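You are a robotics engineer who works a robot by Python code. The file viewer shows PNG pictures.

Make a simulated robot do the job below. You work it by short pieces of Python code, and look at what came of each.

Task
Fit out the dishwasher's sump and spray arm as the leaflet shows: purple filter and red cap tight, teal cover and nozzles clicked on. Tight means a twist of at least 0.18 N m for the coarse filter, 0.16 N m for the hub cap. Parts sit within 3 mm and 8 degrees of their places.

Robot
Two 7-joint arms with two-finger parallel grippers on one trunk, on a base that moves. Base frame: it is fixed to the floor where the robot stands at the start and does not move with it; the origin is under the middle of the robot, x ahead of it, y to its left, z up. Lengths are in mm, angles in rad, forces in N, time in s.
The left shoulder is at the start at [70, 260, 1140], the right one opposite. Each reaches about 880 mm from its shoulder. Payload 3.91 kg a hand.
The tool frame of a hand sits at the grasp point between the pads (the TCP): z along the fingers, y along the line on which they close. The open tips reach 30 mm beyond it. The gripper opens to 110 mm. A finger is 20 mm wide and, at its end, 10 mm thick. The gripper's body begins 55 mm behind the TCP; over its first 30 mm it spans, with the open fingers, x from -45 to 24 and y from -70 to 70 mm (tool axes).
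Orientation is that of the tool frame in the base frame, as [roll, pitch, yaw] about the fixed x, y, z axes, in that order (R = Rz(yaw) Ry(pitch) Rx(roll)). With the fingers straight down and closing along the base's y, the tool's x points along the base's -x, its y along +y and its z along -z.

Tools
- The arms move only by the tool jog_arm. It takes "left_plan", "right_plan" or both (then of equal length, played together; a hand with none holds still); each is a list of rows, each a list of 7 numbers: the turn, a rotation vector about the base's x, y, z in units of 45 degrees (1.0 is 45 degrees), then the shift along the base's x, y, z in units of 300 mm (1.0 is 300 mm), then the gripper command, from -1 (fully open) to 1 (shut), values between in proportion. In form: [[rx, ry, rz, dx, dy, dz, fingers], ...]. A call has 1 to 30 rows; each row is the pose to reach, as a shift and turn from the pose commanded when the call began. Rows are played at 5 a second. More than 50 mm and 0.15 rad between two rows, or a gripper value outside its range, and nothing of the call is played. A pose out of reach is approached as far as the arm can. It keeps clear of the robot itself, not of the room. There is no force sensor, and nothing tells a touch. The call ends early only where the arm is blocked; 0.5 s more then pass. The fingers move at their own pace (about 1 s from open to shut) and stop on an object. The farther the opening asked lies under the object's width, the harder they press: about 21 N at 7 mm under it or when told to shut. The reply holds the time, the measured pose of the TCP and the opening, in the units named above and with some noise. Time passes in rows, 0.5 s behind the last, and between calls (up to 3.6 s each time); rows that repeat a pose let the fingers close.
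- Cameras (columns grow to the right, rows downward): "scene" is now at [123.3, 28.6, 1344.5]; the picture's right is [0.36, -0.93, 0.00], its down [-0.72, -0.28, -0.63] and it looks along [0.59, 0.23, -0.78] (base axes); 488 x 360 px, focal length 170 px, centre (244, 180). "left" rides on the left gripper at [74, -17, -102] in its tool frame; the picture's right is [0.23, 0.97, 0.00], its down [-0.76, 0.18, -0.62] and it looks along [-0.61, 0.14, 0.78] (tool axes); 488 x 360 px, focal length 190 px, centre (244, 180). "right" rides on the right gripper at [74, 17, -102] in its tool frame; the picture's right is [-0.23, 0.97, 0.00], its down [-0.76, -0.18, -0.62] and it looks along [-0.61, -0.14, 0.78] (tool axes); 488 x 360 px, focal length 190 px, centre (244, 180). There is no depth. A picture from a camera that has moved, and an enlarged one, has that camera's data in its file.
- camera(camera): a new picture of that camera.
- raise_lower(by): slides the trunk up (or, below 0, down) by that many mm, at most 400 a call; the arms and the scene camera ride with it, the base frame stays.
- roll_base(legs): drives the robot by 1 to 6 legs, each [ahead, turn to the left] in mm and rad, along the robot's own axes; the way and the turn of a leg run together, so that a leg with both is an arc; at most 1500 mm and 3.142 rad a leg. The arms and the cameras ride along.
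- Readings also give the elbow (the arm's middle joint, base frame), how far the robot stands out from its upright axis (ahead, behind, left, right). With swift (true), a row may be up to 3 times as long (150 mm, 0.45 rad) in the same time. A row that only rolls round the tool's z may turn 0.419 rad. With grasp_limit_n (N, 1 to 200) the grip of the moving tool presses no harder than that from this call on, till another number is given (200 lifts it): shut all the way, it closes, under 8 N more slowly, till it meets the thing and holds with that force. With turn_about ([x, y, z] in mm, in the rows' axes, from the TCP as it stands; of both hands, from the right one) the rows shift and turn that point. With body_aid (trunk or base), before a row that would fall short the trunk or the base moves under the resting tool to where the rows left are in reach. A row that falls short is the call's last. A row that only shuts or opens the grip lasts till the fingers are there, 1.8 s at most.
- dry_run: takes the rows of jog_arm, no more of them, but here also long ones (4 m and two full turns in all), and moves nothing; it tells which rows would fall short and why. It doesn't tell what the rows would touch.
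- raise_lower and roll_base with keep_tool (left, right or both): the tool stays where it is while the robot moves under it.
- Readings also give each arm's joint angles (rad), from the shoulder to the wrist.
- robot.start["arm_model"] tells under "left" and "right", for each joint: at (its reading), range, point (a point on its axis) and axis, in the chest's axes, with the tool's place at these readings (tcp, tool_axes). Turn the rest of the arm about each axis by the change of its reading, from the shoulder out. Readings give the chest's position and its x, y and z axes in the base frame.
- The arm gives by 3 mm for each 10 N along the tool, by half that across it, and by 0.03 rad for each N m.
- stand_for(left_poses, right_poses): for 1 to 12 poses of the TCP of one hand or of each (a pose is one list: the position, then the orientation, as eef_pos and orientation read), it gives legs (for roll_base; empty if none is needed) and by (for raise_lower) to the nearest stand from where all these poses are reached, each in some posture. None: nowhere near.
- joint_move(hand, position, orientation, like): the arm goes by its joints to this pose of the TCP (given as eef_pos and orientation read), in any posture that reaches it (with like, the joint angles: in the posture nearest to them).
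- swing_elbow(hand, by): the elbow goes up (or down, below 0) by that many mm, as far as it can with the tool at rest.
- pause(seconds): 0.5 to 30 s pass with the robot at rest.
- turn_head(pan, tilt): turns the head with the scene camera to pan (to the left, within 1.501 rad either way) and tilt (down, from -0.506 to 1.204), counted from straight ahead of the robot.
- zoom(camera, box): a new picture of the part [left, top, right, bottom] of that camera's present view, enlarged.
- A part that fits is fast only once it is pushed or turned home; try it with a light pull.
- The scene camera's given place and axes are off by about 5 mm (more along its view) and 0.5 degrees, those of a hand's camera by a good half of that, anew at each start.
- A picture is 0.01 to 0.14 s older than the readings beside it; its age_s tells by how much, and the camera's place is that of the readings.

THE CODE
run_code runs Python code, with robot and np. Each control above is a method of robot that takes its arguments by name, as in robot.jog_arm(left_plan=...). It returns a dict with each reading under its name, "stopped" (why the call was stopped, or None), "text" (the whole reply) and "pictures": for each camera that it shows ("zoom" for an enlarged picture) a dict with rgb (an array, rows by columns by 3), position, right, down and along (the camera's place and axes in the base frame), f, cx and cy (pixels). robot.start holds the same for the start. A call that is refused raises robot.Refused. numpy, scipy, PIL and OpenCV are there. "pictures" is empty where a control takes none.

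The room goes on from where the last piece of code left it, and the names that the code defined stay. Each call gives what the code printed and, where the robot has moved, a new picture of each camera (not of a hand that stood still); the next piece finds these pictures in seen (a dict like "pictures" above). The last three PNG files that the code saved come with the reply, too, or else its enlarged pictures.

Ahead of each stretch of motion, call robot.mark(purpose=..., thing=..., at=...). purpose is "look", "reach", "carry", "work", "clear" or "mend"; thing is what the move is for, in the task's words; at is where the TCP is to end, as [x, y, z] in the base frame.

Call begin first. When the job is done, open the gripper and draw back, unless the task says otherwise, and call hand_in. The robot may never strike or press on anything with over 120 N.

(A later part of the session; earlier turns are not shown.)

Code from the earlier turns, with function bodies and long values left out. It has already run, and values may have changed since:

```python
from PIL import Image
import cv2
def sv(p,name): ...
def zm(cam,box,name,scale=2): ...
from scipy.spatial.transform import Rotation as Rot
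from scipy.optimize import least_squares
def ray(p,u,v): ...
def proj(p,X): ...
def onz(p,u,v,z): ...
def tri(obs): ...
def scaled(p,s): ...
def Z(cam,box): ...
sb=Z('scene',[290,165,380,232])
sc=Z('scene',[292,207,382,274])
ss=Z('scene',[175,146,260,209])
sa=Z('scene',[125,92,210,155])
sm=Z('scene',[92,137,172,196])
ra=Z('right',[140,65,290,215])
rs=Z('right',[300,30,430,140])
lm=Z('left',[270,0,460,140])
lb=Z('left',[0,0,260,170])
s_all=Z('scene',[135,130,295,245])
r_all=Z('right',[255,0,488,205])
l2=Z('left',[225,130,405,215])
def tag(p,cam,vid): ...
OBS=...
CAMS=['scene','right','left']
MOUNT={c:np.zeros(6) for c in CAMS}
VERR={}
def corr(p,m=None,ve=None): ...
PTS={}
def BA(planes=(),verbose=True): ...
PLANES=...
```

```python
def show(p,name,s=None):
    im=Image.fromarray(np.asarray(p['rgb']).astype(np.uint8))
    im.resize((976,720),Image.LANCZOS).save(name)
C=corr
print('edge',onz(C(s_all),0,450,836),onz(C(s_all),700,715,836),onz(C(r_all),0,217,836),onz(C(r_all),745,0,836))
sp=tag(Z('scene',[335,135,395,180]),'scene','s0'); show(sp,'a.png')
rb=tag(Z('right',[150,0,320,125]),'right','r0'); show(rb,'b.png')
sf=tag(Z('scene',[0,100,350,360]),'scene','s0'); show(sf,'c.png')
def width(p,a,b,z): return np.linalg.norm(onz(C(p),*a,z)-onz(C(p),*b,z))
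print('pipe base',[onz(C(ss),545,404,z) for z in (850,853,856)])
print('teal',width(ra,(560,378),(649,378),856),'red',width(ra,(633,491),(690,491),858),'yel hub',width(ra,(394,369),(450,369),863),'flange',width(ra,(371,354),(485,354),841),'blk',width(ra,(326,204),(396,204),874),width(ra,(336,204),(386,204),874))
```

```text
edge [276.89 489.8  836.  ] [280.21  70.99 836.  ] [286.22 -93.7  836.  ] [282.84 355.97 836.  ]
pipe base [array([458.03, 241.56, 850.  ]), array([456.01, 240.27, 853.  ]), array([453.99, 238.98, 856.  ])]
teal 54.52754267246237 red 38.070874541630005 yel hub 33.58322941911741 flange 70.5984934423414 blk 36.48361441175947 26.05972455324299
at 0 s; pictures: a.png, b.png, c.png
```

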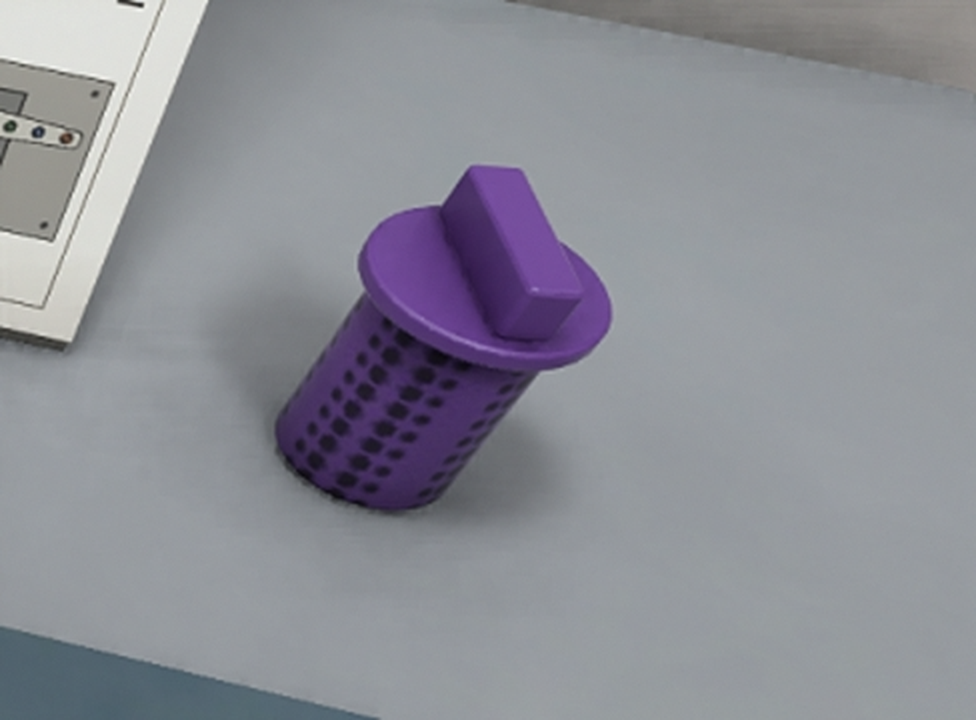

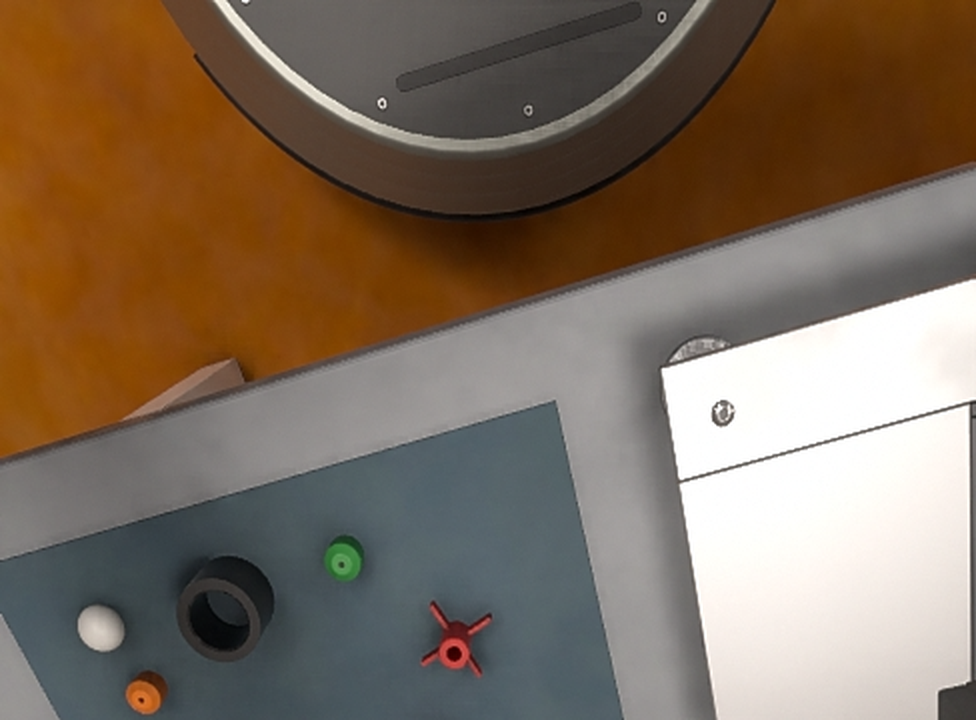

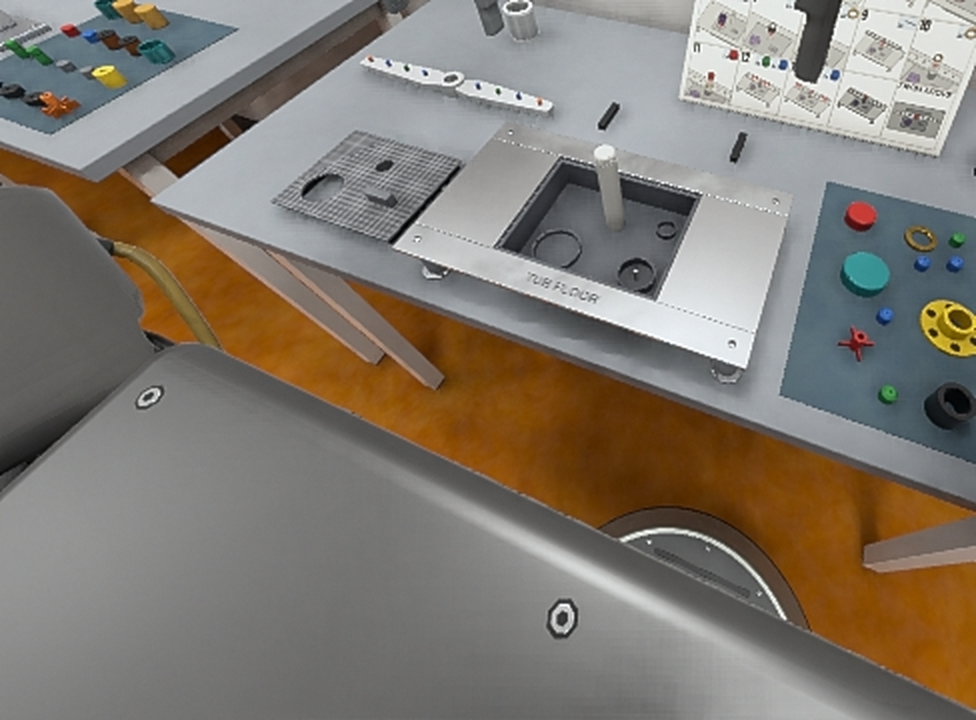

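```python
print('purple base',onz(C(sp),365,447,836),'tab',[onz(C(sp),525,230,z) for z in (905,915,925)])
AM=robot.start['arm_model']
ST=dict(robot.start)
def Rof(o): return Rot.from_euler('xyz',o).as_matrix()
def eul(R): return Rot.from_matrix(R).as_euler('xyz')
def Rz(a): return Rot.from_rotvec([0,0,np.radians(a)]).as_matrix()
def ori(psi,tilt=0):
    # psi: heading of the tool's +x (camera side), deg; tilt>0: camera side up, fingers point toward psi
    R0=np.array([[1,0,0],[0,-1,0],[0,0,-1.]])
    return Rz(psi)@Rot.from_rotvec([0,-np.radians(tilt),0]).as_matrix()@R0
def fk(h,q,full=False):
    m=AM[h];R=np.eye(3);t=np.zeros(3);pts=[];axs=[]
    for i in range(7):
        a=np.array(m['axis'][i]);a/=np.linalg.norm(a);p=np.array(m['point'][i])
        pts.append(R@p+t);axs.append(R@a)
        Ri=Rot.from_rotvec(a*(q[i]-m['at'][i])).as_matrix()
        t=t+R@(p-Ri@p);R=R@Ri
    P=R@np.array(m['tcp'])+t; Rt=R@np.array(m['tool_axes']).T
    return (P,Rt,np.array(pts),np.array(axs)) if full else (P,Rt)
def chest(st=None):
    st=st or ST
    return np.array(st['chest position']),np.array(st['chest axes']).T
def ik(h,P,R,q0,ch=None,it=60):
    cp,cR=ch or chest(); P=cR.T@(np.array(P,float)-cp); R=cR.T@R
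    q=np.array(q0,float); rg=np.array(AM[h]['range'])
    for k in range(it):
        p,r,pts,axs=fk(h,q,True)
        e=np.r_[(P-p)/300,Rot.from_matrix(R@r.T).as_rotvec()]
        if np.linalg.norm(e)<1e-4: break
        J=np.vstack([np.cross(axs,p-pts).T/300,axs.T])
        w=np.ones(7)
        for _ in range(3):
            dq=w*((J*w).T@np.linalg.solve((J*w)@(J*w).T+1e-3*np.eye(6),e))
            bad=((q+dq<rg[:,0]+.03)&(dq<0))|((q+dq>rg[:,1]-.03)&(dq>0))
            if not bad.any(): break
            w[bad]=0.02
        dq*=min(1,0.3/np.abs(dq).max())
        q=np.clip(q+dq,rg[:,0]+.02,rg[:,1]-.02)
    return q,np.linalg.norm(e[:3])*300+np.linalg.norm(e[3:])*100,cR@pts[3]+cp
print(ori(180),ori(0,35))
def pose(P,psi,t=0): return list(map(float,P))+list(map(float,eul(ori(psi,t))))
r=robot.stand_for(right_poses=[pose([406,-79,880],0),pose([362,-238,870],0),pose([616,-218,870],0),pose([740,-195,935],0),pose([455,416,1010],0),pose([457,241,1030],0),pose([385,295,960],0)],
   left_poses=[pose([379,555,890],0),pose([827,612,920],0),pose([641,642,880],0),pose([457,241,1030],0)])
print(r['text'])
```

```text
purple base [ 754.28 -231.94  836.  ] tab [array([ 760.72, -234.33,  905.  ]), array([ 746.23, -228.29,  915.  ]), array([ 731.73, -222.24,  925.  ])]
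[[-1.  0.  0.]
 [ 0.  1.  0.]
 [ 0.  0. -1.]] [[ 0.82  0.    0.57]
 [ 0.   -1.    0.  ]
 [ 0.57  0.   -0.82]]
legs: [[0.0, 1.107], [335.4, 0.0], [0.0, -1.107]]
by: 200.0
at 0 s; pictures: scene
```

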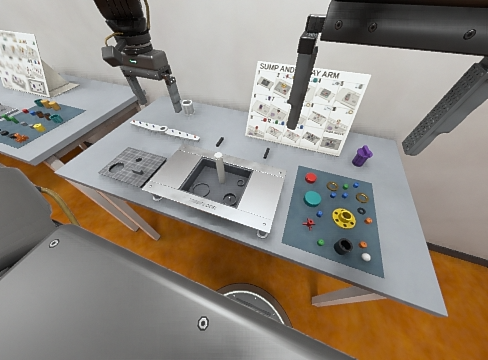

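```python
def CH(x,y,hd,z): return (np.array([x,y,z],float),Rz(np.degrees(hd)))
def ikpath(h,q,P0,R0,P1,R1,ch=None,n=8):
    rv=Rot.from_matrix(R1@R0.T).as_rotvec()
    for s in np.linspace(0,1,n+1)[1:]:
        q,e,el=ik(h,np.array(P0)*(1-s)+np.array(P1)*s,Rot.from_rotvec(rv*s).as_matrix()@R0,q,ch,it=25)
    return q,e,el
def marg(h,q):
    rg=np.array(AM[h]['range']); return np.minimum(q-rg[:,0],rg[:,1]-q)
qR=np.array(ST['right_joint angles']);qL=np.array(ST['left_joint angles'])
TR=dict(imp=[406,-79,880],ball=[362,-238,870],b4=[616,-218,870],purple=[754,-232,925],farpeg=[455,416,1010],pipe=[457,241,1030],coarse=[385,295,960],pin=[391,182,895])
TL=dict(tab=[379,555,890],micro=[827,612,920],arm=[641,642,880],pipe=[457,241,1030],tabin=[400,190,930])
for ch in [(0,0,0,1142),(100,0,0,1142),(100,130,0,1142),(100,130,0,1260),(100,180,0,1200)]:
    print(ch); c=CH(*ch)
    for h,T,q0 in (('right',TR,qR),('left',TL,qL)):
        q=q0.copy(); q[6]=0
        p,r=fk(h,q)
        for n,P in T.items():
            q1,e,el=ikpath(h,q,c[0]+c[1]@p,c[1]@r,P,ori(0),c)
            print('  ',h,n,q1,'err',round(e,1),'elbow',el.round(0))
```

```text
(0, 0, 0, 1142)
   right imp [ 1.8   0.18 -1.86  2.11 -1.25  0.07  0.34] err 0.0 elbow [ 439. -300. 1219.]
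   right ball [ 2.12  0.43 -2.47  2.44 -0.78 -0.1   0.17] err 0.0 elbow [ 382. -400. 1304.]
   right b4 [ 1.81  0.32 -2.12  1.32 -1.16  0.33 -0.56] err 0.0 elbow [ 431. -353. 1210.]
   right purple [ 1.76 -0.01 -2.55  0.49 -1.07  0.91 -0.87] err 32.2 elbow [ 446. -238. 1185.]
   right farpeg [ 2.14 -0.38 -1.93  1.14 -0.82  0.62  0.36] err 227.2 elbow [ 377.  -91. 1286.]
   right pipe [ 2.17 -0.38 -1.87  1.22 -1.05  0.65  0.24] err 77.9 elbow [ 356.  -92. 1324.]
   right coarse [ 1.96 -0.38 -1.72  1.35 -1.13  0.36  0.35] err 121.9 elbow [ 385.  -91. 1266.]
   right pin [ 1.8  -0.38 -1.76  1.44 -1.27  0.23  0.3 ] err 33.0 elbow [ 402.  -91. 1211.]
   left tab [-0.49  2.1  -0.04  1.96 -0.87  0.23 -0.98] err 0.0 elbow [ 186.  587. 1294.]
   left micro [-1.13  2.55  0.15  0.72 -0.35  0.92 -0.79] err 185.5 elbow [ 366.  473. 1245.]
   left arm [-1.13  2.55 -0.19  0.94 -0.02  0.92 -0.63] err 57.6 elbow [ 365.  475. 1244.]
   left pipe [-0.9   2.55  1.15  2.08 -1.28  0.46 -0.14] err 0.0 elbow [ 336.  449. 1335.]
   left tabin [-1.13  2.55  1.21  2.34 -1.2   0.17  0.17] err 25.7 elbow [ 373.  448. 1270.]
(100, 0, 0, 1142)
   right imp [ 1.78  0.07 -1.77  2.45 -1.29 -0.01  0.78] err 0.0 elbow [ 543. -258. 1211.]
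   right ball [ 2.1   0.32 -2.55  2.49 -0.68 -0.17  0.28] err 77.2 elbow [ 498. -363. 1300.]
   right b4 [ 1.81  0.5  -1.98  1.82 -1.23  0.13 -0.27] err 0.0 elbow [ 509. -416. 1209.]
   right purple [ 1.88  0.24 -2.2   1.09 -1.21  0.52 -0.72] err 0.0 elbow [ 531. -325. 1238.]
   right farpeg [ 2.15 -0.38 -1.73  1.31 -0.88  0.48  0.53] err 223.1 elbow [ 457.  -91. 1322.]
   right pipe [ 2.27 -0.38 -1.77  1.48 -0.96  0.63  0.53] err 69.9 elbow [ 433.  -91. 1356.]
   right coarse [ 2.08 -0.38 -1.68  1.6  -0.99  0.38  0.65] err 134.0 elbow [ 468.  -91. 1303.]
   right pin [ 1.81 -0.38 -1.69  1.74 -1.24  0.16  0.62] err 51.6 elbow [ 501.  -91. 1218.]
   left tab [ 0.14  1.94 -0.51  2.21 -1.07  0.09 -1.03] err 0.0 elbow [ 179.  618. 1265.]
   left micro [-1.13  2.55  0.07  0.81 -0.35  0.97 -0.82] err 101.2 elbow [ 465.  475. 1245.]
   left arm [-1.08  2.39  0.08  1.1  -0.57  0.77 -1.08] err 0.0 elbow [ 430.  516. 1245.]
   left pipe [-0.65  2.53  0.97  2.47 -1.    0.45  0.19] err 0.0 elbow [ 380.  455. 1390.]
   left tabin [-1.13  2.55  1.25  2.49 -1.16  0.2   0.37] err 61.0 elbow [ 472.  448. 1271.]
(100, 130, 0, 1142)
   right imp [ 2.18  0.22 -2.53  2.49 -0.61 -0.12  0.34] err 35.3 elbow [ 490. -196. 1333.]
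   right ball [ 1.97  1.2  -2.19  2.49 -1.3  -0.04 -0.29] err 56.9 elbow [ 326. -473. 1186.]
   right b4 [ 1.82  0.78 -2.    1.78 -1.28  0.12 -0.59] err 0.0 elbow [ 453. -377. 1198.]
   right purple [ 1.89  0.42 -2.27  1.01 -1.23  0.54 -0.99] err 0.0 elbow [ 513. -264. 1232.]
   right farpeg [ 2.18 -0.38 -1.73  1.43 -1.01  0.53  0.5 ] err 109.6 elbow [ 452.   39. 1329.]
   right pipe [ 2.16 -0.27 -1.64  1.72 -1.24  0.52  0.48] err 0.0 elbow [ 468.   -1. 1337.]
   right coarse [ 2.08 -0.38 -1.66  1.81 -1.11  0.37  0.72] err 30.9 elbow [ 468.   39. 1303.]
   right pin [ 1.88 -0.26 -1.75  2.12 -1.19  0.12  0.81] err 0.0 elbow [ 512.   -3. 1243.]
   left tab [-0.57  2.54 -0.37  2.49 -0.25 -0.11 -0.62] err 12.4 elbow [ 359.  613. 1382.]
   left micro [-1.13  2.55  0.51  1.   -0.81  0.67 -0.97] err 86.2 elbow [ 473.  590. 1252.]
   left arm [-0.97  2.46  0.22  1.5  -0.65  0.51 -0.82] err 0.0 elbow [ 433.  623. 1284.]
   left pipe [-1.01  2.55  1.52  2.43 -1.22  0.46  0.42] err 68.6 elbow [ 450.  577. 1315.]
   left tabin [-1.13  2.55  1.35  2.49 -1.05  0.19  0.48] err 134.9 elbow [ 472.  577. 1274.]
(100, 130, 0, 1260)
   right imp [ 1.76  0.24 -2.53  2.43 -0.75 -0.49  0.31] err 0.0 elbow [ 540. -201. 1303.]
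   right ball [ 1.71  1.01 -2.53  2.47 -0.91 -0.57 -0.35] err 0.0 elbow [ 387. -442. 1262.]
   right b4 [ 1.56  0.74 -2.02  1.64 -1.11 -0.04 -0.68] err 0.0 elbow [ 467. -366. 1241.]
   right purple [ 1.66  0.42 -2.22  0.94 -1.1   0.41 -0.98] err 0.0 elbow [ 525. -262. 1270.]
   right farpeg [ 1.72 -0.38 -1.67  1.4  -1.24  0.13  0.33] err 122.8 elbow [ 506.   39. 1307.]
   right pipe [ 1.93 -0.32 -1.8   1.76 -1.17  0.27  0.52] err 0.0 elbow [ 499.   19. 1374.]
   right coarse [ 1.59 -0.38 -1.7   1.74 -1.36 -0.01  0.58] err 43.4 elbow [ 509.   39. 1261.]
   right pin [ 1.61 -0.32 -1.99  1.99 -1.15 -0.14  0.69] err 0.0 elbow [ 521.   14. 1259.]
   left tab [-1.06  2.06  0.23  2.38 -0.74 -0.39 -0.62] err 0.0 elbow [ 344.  722. 1322.]
   left micro [-1.13  2.55  0.2   1.2  -0.31  0.57 -0.65] err 142.5 elbow [ 472.  592. 1369.]
   left arm [-1.13  2.55  0.02  1.51 -0.25  0.38 -0.65] err 38.1 elbow [ 467.  602. 1363.]
   left pipe [-1.13  2.55  1.24  2.46 -1.08  0.11  0.34] err 90.4 elbow [ 473.  578. 1389.]
   left tabin [-1.13  2.55  0.93  2.49 -0.78 -0.14  0.25] err 179.6 elbow [ 474.  582. 1380.]
(100, 180, 0, 1200)
   right imp [ 1.95  0.45 -2.55  2.49 -0.77 -0.33  0.16] err 20.4 elbow [ 502. -231. 1303.]
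   right ball [ 2.05  1.3  -2.55  2.49 -1.15 -0.31 -0.5 ] err 8.9 elbow [ 287. -440. 1231.]
   right b4 [ 1.69  0.86 -2.02  1.67 -1.21  0.04 -0.77] err 0.0 elbow [ 438. -348. 1218.]
   right purple [ 1.76  0.48 -2.26  0.9  -1.18  0.5  -1.11] err 0.0 elbow [ 514. -233. 1245.]
   right farpeg [ 2.01 -0.38 -1.74  1.51 -1.11  0.38  0.46] err 75.3 elbow [ 480.   89. 1337.]
   right pipe [ 2.03 -0.16 -1.69  1.93 -1.22  0.35  0.56] err 0.0 elbow [ 502.   12. 1357.]
   right coarse [ 1.78 -0.38 -1.62  1.9  -1.38  0.14  0.72] err 3.4 elbow [ 503.   89. 1265.]
   right pin [ 1.72 -0.18 -1.87  2.23 -1.22 -0.08  0.8 ] err 0.0 elbow [ 534.   16. 1243.]
   left tab [-0.9   2.46 -0.02  2.49 -0.41 -0.33 -0.42] err 20.0 elbow [ 419.  678. 1357.]
   left micro [-1.13  2.55  0.51  1.16 -0.69  0.55 -0.8 ] err 107.1 elbow [ 473.  640. 1310.]
   left arm [-1.11  2.5   0.3   1.56 -0.59  0.38 -0.7 ] err 0.0 elbow [ 460.  659. 1310.]
   left pipe [-1.13  2.55  1.47  2.43 -1.16  0.28  0.43] err 115.1 elbow [ 470.  627. 1336.]
   left tabin [-1.13  2.55  1.18  2.49 -0.89  0.02  0.41] err 192.1 elbow [ 473.  629. 1327.]
at 0 s; pictures: none, as the robot has not moved
```

```python
def fkf(h,q):
    m=AMF[h];R=np.eye(3);t=np.zeros(3);pts=np.zeros((7,3));axs=np.zeros((7,3))
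    for i in range(7):
        a=m['a'][i];p=m['p'][i];pts[i]=R@p+t;axs[i]=R@a
        d=q[i]-m['at'][i];Ri=np.eye(3)+np.sin(d)*m['K'][i]+(1-np.cos(d))*m['K2'][i]
        t=t+R@(p-Ri@p);R=R@Ri
    return R@m['tcp']+t,R@m['T'],pts,axs
AMF={}
for h in ('left','right'):
    a=np.array(AM[h]['axis']);a/=np.linalg.norm(a,axis=1)[:,None]
    K=np.array([[[0,-v[2],v[1]],[v[2],0,-v[0]],[-v[1],v[0],0]] for v in a])
    AMF[h]=dict(a=a,p=np.array(AM[h]['point']),at=np.array(AM[h]['at']),K=K,K2=K@K,tcp=np.array(AM[h]['tcp']),T=np.array(AM[h]['tool_axes']).T,rg=np.array(AM[h]['range']))
def ikm(h,P,R,q0,ch=None,it=60):
    cp,cR=ch or chest(); P=cR.T@(np.array(P,float)-cp); R=cR.T@R
    q=np.array(q0,float); rg=AMF[h]['rg']
    for k in range(it):
        p,r,pts,axs=fkf(h,q)
        E=R@r.T; w=np.array([E[2,1]-E[1,2],E[0,2]-E[2,0],E[1,0]-E[0,1]])/2
        s=np.linalg.norm(w); w=w/max(s,1e-9)*np.arctan2(s,(np.trace(E)-1)/2)
        e=np.r_[(P-p)/300,w]
        J=np.vstack([np.cross(axs,p-pts).T/300,axs.T])
        Jp=J.T@np.linalg.inv(J@J.T+2e-3*np.eye(6))
        g=np.exp(-(q-rg[:,0])/.15)-np.exp(-(rg[:,1]-q)/.15); g/=max(np.abs(g).max(),.05)
        n=np.linalg.svd(J)[2][-1]
        dq=Jp@e+(0.12*(1-k/(it-8))*n*(n@g) if k<it-8 else 0)
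        q=q+dq*min(1,0.3/np.abs(dq).max())
    return q,np.linalg.norm(e[:3])*300+np.linalg.norm(e[3:])*100,cR@pts[3]+cp
qRs=np.array([1.9,0.2,-1.9,1.9,-1.1,0.2,0.0])
c=CH(100,250,0,1250)
rng=np.random.default_rng(0)
for k in range(14):
    rg=AMF['left']['rg'];q,e,el=ikm('left',[457,241,1030],ori(0),rng.uniform(rg[:,0],rg[:,1]),c,it=80)
    q=(q+np.pi)%(2*np.pi)-np.pi
    print(q,round(e,1),el.round(0),marg('left',q).min().round(2))
```

```text
[ 1.15 -0.51  2.53 -1.43  2.72  0.49 -2.66] 0.0 [ 470.  342. 1087.] -1.47
[ 2.82 -1.04 -3.09  2.1   0.97  0.23  0.89] 0.0 [ 260.  182. 1417.] -0.64
[ 2.55 -0.47 -2.53  2.12 -0.01  0.29  0.75] 0.0 [ 374.  323. 1508.] -0.07
[-0.33 -2.16  0.12  2.11  0.87  0.24  0.88] 0.0 [ 266.  193. 1433.] -1.76
[ 0.95 -0.24  1.93 -1.71 -0.97  2.62  0.44] 0.0 [ 469.  447. 1023.] -1.75
[ 2.81 -1.   -3.05  2.1   0.9   0.24  0.88] 0.0 [ 264.  189. 1428.] -0.6
[ 2.06 -0.1  -1.92  2.1  -0.99  0.23  0.61] 0.0 [ 506.  444. 1413.] 0.3
[ 2.05 -0.1  -1.91  2.1  -1.    0.22  0.61] 0.0 [ 507.  445. 1411.] 0.31
[-0.69 -2.78  0.75  2.12 -0.24  0.28  0.72] 0.0 [ 408.  358. 1502.] -2.38
[ 0.75 -1.26  0.28  2.02  2.11  0.    0.96] 0.0 [ 277.  152. 1178.] -0.86
[-0.88 -2.94  0.98  2.11 -0.63  0.26  0.66] 0.0 [ 463.  410. 1468.] -2.54
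[-1.13 -3.06  1.27  2.1  -1.07  0.22  0.6 ] 0.0 [ 513.  449. 1399.] -2.66
[-1.12 -3.05  1.26  2.1  -1.05  0.22  0.6 ] 0.0 [ 511.  448. 1403.] -2.65
[ 1.93 -0.39 -2.46  1.98  2.64 -3.12 -2.52] 0.0 [ 499.  349. 1346.] -1.17
at 0 s; pictures: none, as the robot has not moved
```

```python
def tcp_for(G,R,d): return np.array(G,float)-R[:,2]*d
TR=dict(imp=([406,-79,878],0,0),ball=([362,-238,870],0,0),g1=([357,-117,870],0,0),b4=([616,-218,870],0,0),o2=([481,-251,870],0,0),purple=([754,-232,925],0,0),farpeg=([455,416,1000],0,0),farpegH=([455,416,1080],0,0),pipe=([457,241,1060],0,0),coarse=([385,295,960],0,0),pin=([391,182,895],0,0),
  yel=([452,-180,875],0,35),yelin=([444,241,890],0,35),yelH=([444,241,1040],0,35))
TL=dict(tab=([379,555,890],0,0),micro=([827,612,920],0,0),arm=([641,642,880],0,0),pipe=([457,241,1060],0,0),tabin=([400,190,930],0,0),microin=([385,295,930],0,0))
def score(ch,verbose=False):
    c=CH(*ch);out=[]
    for h,T in (('right',TR),('left',TL)):
        for n,(P,ps,t) in T.items():
            q,e,el=ikm(h,P,ori(ps,t),qRs,c,it=40)
            m=marg(h,q).min() if e<1 else -e/100
            out.append((round(m,2),h[0]+n))
            if verbose: print('  ',h,n,q,round(e,1),el.round(0),round(m,2))
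    return sorted(out)
for x in (60,100,140):
  for y in (220,280):
    for z in (1200,1300,1380):
        print((x,y,z),[(float(a),b) for a,b in score((x,y,0,z))[:6]])
```

```text
(60, 220, 1200) [(-0.23, 'lmicro'), (-0.17, 'rpurple'), (-0.14, 'rfarpeg'), (-0.12, 'rfarpegH'), (-0.09, 'ryelin'), (-0.05, 'rg1')]
(60, 220, 1300) [(-0.43, 'lmicro'), (-0.27, 'rpurple'), (-0.17, 'rfarpeg'), (-0.14, 'rfarpegH'), (-0.07, 'ryelin'), (-0.06, 'ryelH')]
(60, 220, 1380) [(-0.68, 'lmicro'), (-0.2, 'rfarpeg'), (-0.17, 'rfarpegH'), (-0.15, 'rpurple'), (-0.09, 'ryelH'), (0.04, 'ryelin')]
(60, 280, 1200) [(-0.4, 'rpurple'), (-0.15, 'lmicro'), (-0.05, 'ltab'), (-0.04, 'ryelin'), (0.03, 'rfarpeg'), (0.04, 'rg1')]
(60, 280, 1300) [(-0.35, 'lmicro'), (-0.07, 'rpurple'), (-0.01, 'ryelin'), (0.0, 'rfarpeg'), (-0.0, 'ryelH'), (0.03, 'rfarpegH')]
(60, 280, 1380) [(-0.6, 'lmicro'), (-0.33, 'rpurple'), (-0.04, 'ryelH'), (-0.01, 'rfarpeg'), (0.0, 'rfarpegH'), (0.06, 'ryelin')]
(100, 220, 1200) [(-0.37, 'lmicro'), (-0.19, 'ryelin'), (-0.17, 'rg1'), (-0.15, 'ltab'), (-0.14, 'rfarpeg'), (-0.11, 'rfarpegH')]
(100, 220, 1300) [(-0.17, 'rfarpeg'), (-0.17, 'ryelin'), (-0.16, 'ryelH'), (-0.14, 'rfarpegH'), (-0.05, 'lmicro'), (0.04, 'rcoarse')]
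(100, 220, 1380) [(-0.3, 'lmicro'), (-0.2, 'ryelH'), (-0.19, 'rfarpeg'), (-0.17, 'rfarpegH'), (-0.07, 'ryelin'), (0.04, 'rpurple')]
(100, 280, 1200) [(-0.26, 'lmicro'), (-0.19, 'ltab'), (-0.17, 'ryelin'), (-0.08, 'rg1'), (-0.05, 'ryelH'), (-0.01, 'rimp')]
(100, 280, 1300) [(-0.43, 'lmicro'), (-0.15, 'ryelin'), (-0.13, 'ryelH'), (-0.01, 'rfarpeg'), (-0.0, 'rpurple'), (0.01, 'rfarpegH')]
(100, 280, 1380) [(-0.32, 'rpurple'), (-0.25, 'lmicro'), (-0.18, 'ryelH'), (-0.05, 'ryelin'), (-0.03, 'rfarpeg'), (-0.01, 'rfarpegH')]
(140, 220, 1200) [(-0.38, 'ryel'), (-0.3, 'rg1'), (-0.3, 'ryelin'), (-0.28, 'ltab'), (-0.2, 'rimp'), (-0.15, 'rfarpeg')]
(140, 220, 1300) [(-0.28, 'ryelin'), (-0.27, 'ryelH'), (-0.19, 'rfarpeg'), (-0.16, 'rfarpegH'), (-0.02, 'rcoarse'), (-0.01, 'ltab')]
(140, 220, 1380) [(-0.31, 'lmicro'), (-0.31, 'ryelH'), (-0.21, 'rfarpeg'), (-0.19, 'rfarpegH'), (-0.18, 'ryelin'), (-0.0, 'rcoarse')]
(140, 280, 1200) [(-0.33, 'ltab'), (-0.31, 'ryelin'), (-0.19, 'rg1'), (-0.14, 'rimp'), (-0.14, 'ryelH'), (-0.07, 'rpin')]
(140, 280, 1300) [(-0.28, 'ryelH'), (-0.27, 'ryelin'), (-0.05, 'ltab'), (-0.04, 'rfarpeg'), (-0.02, 'ltabin'), (-0.01, 'rfarpegH')]
(140, 280, 1380) [(-0.31, 'ryelH'), (-0.16, 'lmicro'), (-0.16, 'ryelin'), (-0.05, 'rfarpeg'), (-0.04, 'rfarpegH'), (0.0, 'ltabin')]
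at 0 s; pictures: none, as the robot has not moved
```

```python
import time
def G(P,ps,t,d=24): return (tcp_for(P,ori(ps,t),d),ps,t)
TR=dict(ball=G([362,-238,847],0,0),g1=G([357,-117,847],0,0),b4=G([616,-218,847],0,0),purple=G([754,-232,905],0,0),farpeg=G([455,416,975],0,0),coarse=G([385,295,935],0,0),
  yel=G([465,-180,855],0,35),yelin=G([457,241,868],70,35),yelH=G([457,241,1020],70,35))
TL=dict(tab=G([379,555,862],0,0),micro=G([827,612,890],10,40),arm=G([641,642,852],0,0),pipe=G([457,241,1020],0,0),tabin=G([400,190,908],0,0),microin=G([385,295,905],-60,40))
t0=time.time()
for x in (60,110):
  for y,hd in ((160,0.3),(220,0.15),(220,0.3),(280,0.0),(280,0.15),(340,0.0)):
    for z in (1250,1330):
        print((x,y,hd,z),[(float(a),b) for a,b in score((x,y,hd,z))[:5]])
print(time.time()-t0)
```

```text
(60, 160, 0.3, 1250) [(-0.17, 'rg1'), (-0.16, 'lmicro'), (-0.1, 'ryel'), (0.02, 'ryelH'), (0.03, 'rfarpeg')]
(60, 160, 0.3, 1330) [(-0.26, 'larm'), (-0.25, 'lmicro'), (-0.17, 'ryel'), (0.01, 'rfarpeg'), (0.1, 'rg1')]
(60, 220, 0.15, 1250) [(-0.03, 'rg1'), (0.02, 'rfarpeg'), (0.04, 'ryelH'), (0.05, 'lmicroin'), (0.09, 'ltabin')]
(60, 220, 0.15, 1330) [(0.0, 'rfarpeg'), (0.09, 'ltabin'), (0.13, 'ryelH'), (0.2, 'rcoarse'), (0.2, 'rg1')]
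(60, 220, 0.3, 1250) [(-0.46, 'ryel'), (-0.11, 'ryelH'), (-0.09, 'rg1'), (-0.03, 'ltabin'), (0.13, 'lpipe')]
(60, 220, 0.3, 1330) [(-0.75, 'ryel'), (-0.19, 'lmicro'), (-0.04, 'ltabin'), (-0.0, 'ryelH'), (0.04, 'larm')]
(60, 280, 0.0, 1250) [(-0.42, 'rpurple'), (0.01, 'lmicroin'), (0.02, 'rfarpeg'), (0.06, 'ltab'), (0.08, 'ltabin')]
(60, 280, 0.0, 1330) [(-0.14, 'rpurple'), (-0.0, 'rfarpeg'), (0.07, 'ltabin'), (0.17, 'ryelH'), (0.21, 'lmicroin')]
(60, 280, 0.15, 1250) [(-0.06, 'ryelH'), (-0.05, 'ltabin'), (-0.04, 'rpurple'), (0.07, 'rg1'), (0.12, 'lmicroin')]
(60, 280, 0.15, 1330) [(-0.14, 'rpurple'), (-0.06, 'ltabin'), (0.04, 'ryelH'), (0.1, 'lpipe'), (0.15, 'rfarpeg')]
(60, 340, 0.0, 1250) [(-0.23, 'rpurple'), (-0.06, 'ltabin'), (0.04, 'ryelH'), (0.07, 'ltab'), (0.12, 'lmicroin')]
(60, 340, 0.0, 1330) [(-0.37, 'rpurple'), (-0.07, 'ltabin'), (0.1, 'lpipe'), (0.12, 'ryelH'), (0.14, 'rfarpeg')]
(110, 160, 0.3, 1250) [(-0.29, 'rg1'), (-0.27, 'ryel'), (-0.11, 'ryelH'), (-0.04, 'rball'), (-0.01, 'lmicroin')]
(110, 160, 0.3, 1330) [(-0.08, 'ryel'), (-0.02, 'rfarpeg'), (-0.0, 'ryelH'), (0.01, 'rg1'), (0.08, 'ltabin')]
(110, 220, 0.15, 1250) [(-0.32, 'ryel'), (-0.15, 'rg1'), (-0.11, 'ryelH'), (-0.09, 'lmicroin'), (-0.01, 'rfarpeg')]
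(110, 220, 0.15, 1330) [(-0.62, 'ryel'), (-0.03, 'rfarpeg'), (-0.01, 'ryelH'), (0.05, 'ltabin'), (0.11, 'rg1')]
(110, 220, 0.3, 1250) [(-0.26, 'ryelH'), (-0.23, 'ryel'), (-0.19, 'rg1'), (-0.06, 'ltabin'), (0.02, 'lmicroin')]
(110, 220, 0.3, 1330) [(-0.19, 'ryel'), (-0.14, 'ryelH'), (-0.06, 'ltabin'), (0.08, 'rg1'), (0.1, 'lpipe')]
(110, 280, 0.0, 1250) [(-0.1, 'ltab'), (-0.09, 'lmicroin'), (-0.08, 'ryelH'), (-0.0, 'rfarpeg'), (0.01, 'rg1')]
(110, 280, 0.0, 1330) [(-0.03, 'rfarpeg'), (0.02, 'ltabin'), (0.02, 'ryelH'), (0.08, 'rpurple'), (0.12, 'lmicroin')]
(110, 280, 0.15, 1250) [(-0.23, 'ryelH'), (-0.09, 'ltabin'), (-0.04, 'rg1'), (-0.01, 'lmicroin'), (0.03, 'ltab')]
(110, 280, 0.15, 1330) [(-0.11, 'ryelH'), (-0.09, 'ltabin'), (0.08, 'lpipe'), (0.11, 'rfarpeg'), (0.19, 'rg1')]
(110, 340, 0.0, 1250) [(-0.18, 'rpurple'), (-0.16, 'lmicroin'), (-0.14, 'ryelH'), (-0.11, 'ltabin'), (-0.08, 'ltab')]
(110, 340, 0.0, 1330) [(-0.31, 'rpurple'), (-0.11, 'ltabin'), (-0.03, 'ryelH'), (0.07, 'lpipe'), (0.11, 'rfarpeg')]
5.120526552200317
at 0 s; pictures: none, as the robot has not moved
```

```python
def mosaic(cam,box,vid,s=6):
    l,t,r_,b=box; W=int(round((r_-l)*s));H=int(round((b-t)*s))
    out=np.zeros((H,W,3),np.uint8); w=488/s;h=360/s
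    f0=170 if cam=='scene' else 190
    nx=int(np.ceil((r_-l)/(w-1)));ny=int(np.ceil((b-t)/(h-1)))
    for j in range(ny):
        for i in range(nx):
            x0=min(l+i*(w-1),488-w);y0=min(t+j*(h-1),360-h)
            p=robot.zoom(camera=cam,box=[float(x0),float(y0),float(x0+w),float(y0+h)])['pictures']['zoom']
            k=f0*s/p['f']
            M=np.array([[k,0,(244-l)*s-k*p['cx']+0.5*k-0.5],[0,k,(180-t)*s-k*p['cy']+0.5*k-0.5]])
            wi=cv2.warpAffine(p['rgb'].astype(np.uint8),M,(W,H),flags=cv2.INTER_CUBIC,borderMode=cv2.BORDER_REPLICATE)
            m=cv2.warpAffine(np.ones((360,488),np.uint8),M,(W,H),flags=cv2.INTER_NEAREST)>0
            out[m]=wi[m]
    q={k:p[k] for k in ('position','right','down','along')}
    q.update(rgb=out,f=f0*s,cx=(244-l)*s,cy=(180-t)*s,cam=cam,vid=vid)
    return q
t0=time.time()
V={}
V['s0']=mosaic('scene',[90,55,395,290],'s0');V['r0']=mosaic('right',[130,0,488,215],'r0');V['l0']=mosaic('left',[0,0,460,215],'l0')
print(time.time()-t0)
Image.fromarray(V['s0']['rgb']).save('a.png')
def upd(r):
    ST.update({k:v for k,v in r.items() if k not in('pictures','text')})
    if r.get('stopped'): print('STOPPED:',r['stopped'])
    return r
robot.mark(purpose='reach',thing='sump and parts: stand where both arms reach them',at=[385,247,1444])
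r=upd(robot.raise_lower(by=190));print(r['text'])
r=upd(robot.roll_base(legs=[[0,1.263],[231,0],[0,-1.113]]));print(r['text'])
```

```text
31.433999061584473
time: 3.0
left_eef_pos: [475.9, 419.3, 1315.3]
left_orientation: [3.141, -0.002, 3.14]
left_gripper_width: 109.9
left_joint angles: [-0.407, 2.55, 0.377, 1.778, -1.079, 0.789, 2.389]
left_elbow: [224.7, 460.6, 1612.3]
right_eef_pos: [316.6, -19.5, 1445.4]
right_orientation: [-3.141, -0.001, 3.141]
right_gripper_width: 110.2
right_joint angles: [2.609, 0.101, -1.503, 1.775, -1.461, 1.044, -2.936]
right_elbow: [262.1, -268.0, 1658.5]
trunk travel left (down, up): [-840.0, 100.0]
robot x, y, heading: [-0.3, -1.2, 0.001]
stands out: [531.0, 284.0, 542.0, 332.0]
chest position: [0.2, 0.8, 1332.0]
chest axes: [[1.0, 0.0, -0.0003], [0.0, 1.0, -0.0002], [0.0003, 0.0002, 1.0]]
head pan, tilt: [0.37, 0.888]
time: 10.9
left_eef_pos: [490.3, 695.9, 1315.1]
left_orientation: [3.14, 0.0, -3.018]
left_gripper_width: 109.9
left_joint angles: [-0.407, 2.55, 0.377, 1.78, -1.079, 0.787, 2.389]
left_elbow: [237.1, 707.8, 1615.1]
right_eef_pos: [386.3, 242.5, 1444.0]
right_orientation: [-3.141, 0.002, -3.02]
right_gripper_width: 110.2
right_joint angles: [2.609, 0.101, -1.503, 1.775, -1.461, 1.044, -2.934]
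right_elbow: [361.1, -14.9, 1656.6]
trunk travel left (down, up): [-840.0, 100.0]
robot x, y, heading: [66.5, 223.0, 0.125]
stands out: [530.0, 284.0, 543.0, 331.0]
chest position: [70.8, 221.6, 1333.1]
chest axes: [[0.9924, 0.1233, 0.0], [-0.1233, 0.9924, -0.0006], [0.0, 0.0006, 1.0]]
head pan, tilt: [0.37, 0.888]
at 11 s; pictures: scene, right, left, a.png
```

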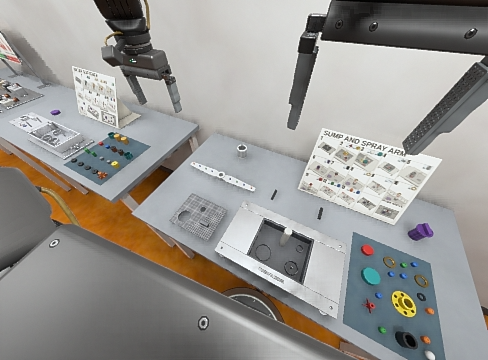

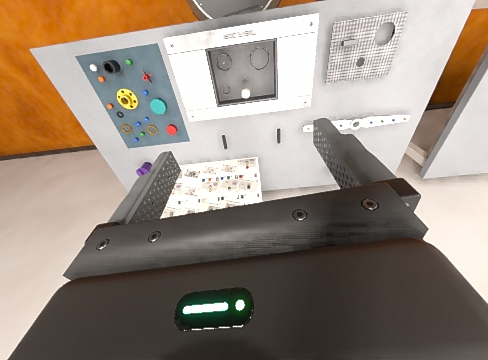

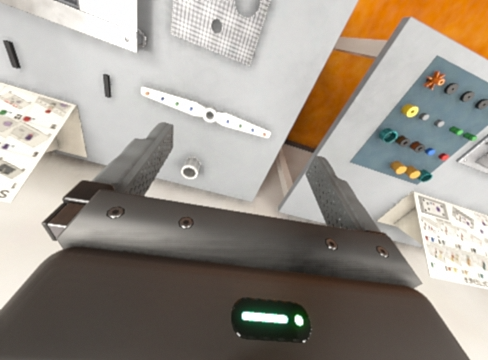

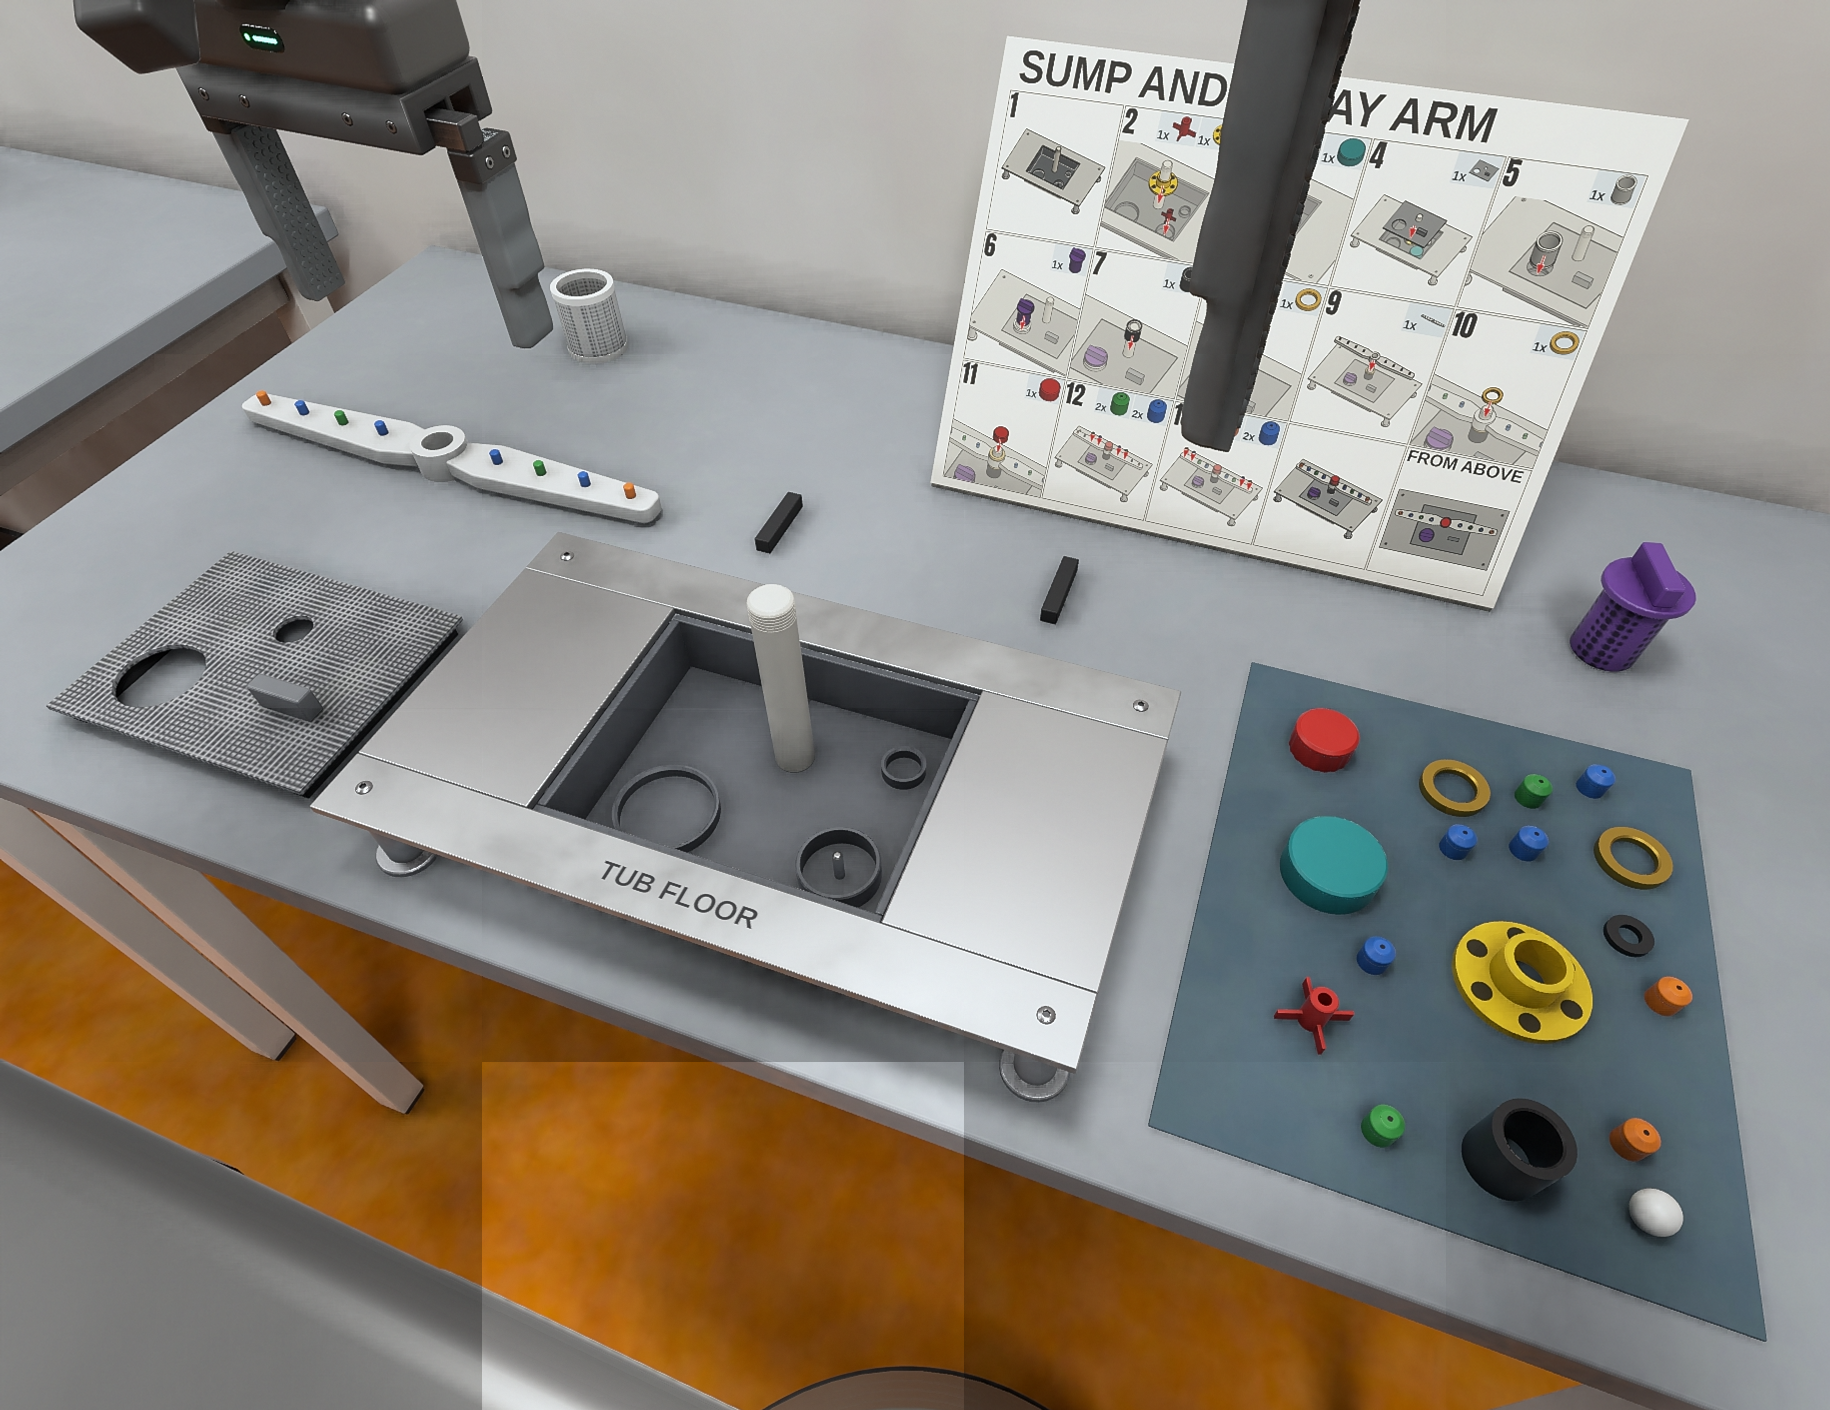

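```python
V['s1']=mosaic('scene',[170,122,450,360],'s1')
im=Image.fromarray(V['s1']['rgb']); im.save('b.png')
src=np.float32([[(322-170)*6,(128-122)*6],[(442-170)*6,(159-122)*6],[(393-170)*6,(229-122)*6],[(298-170)*6,(189-122)*6]])
Hm=cv2.getPerspectiveTransform(src,np.float32([[20,20],[1580,20],[1580,1160],[20,1160]]))
Image.fromarray(cv2.warpPerspective(V['s1']['rgb'],Hm,(1600,1180),flags=cv2.INTER_CUBIC)).save('a.png')
V['r1']=mosaic('right',[70,0,420,180],'r1'); Image.fromarray(V['r1']['rgb']).save('c.png')
```

```text
at 11 s; pictures: b.png, a.png
```

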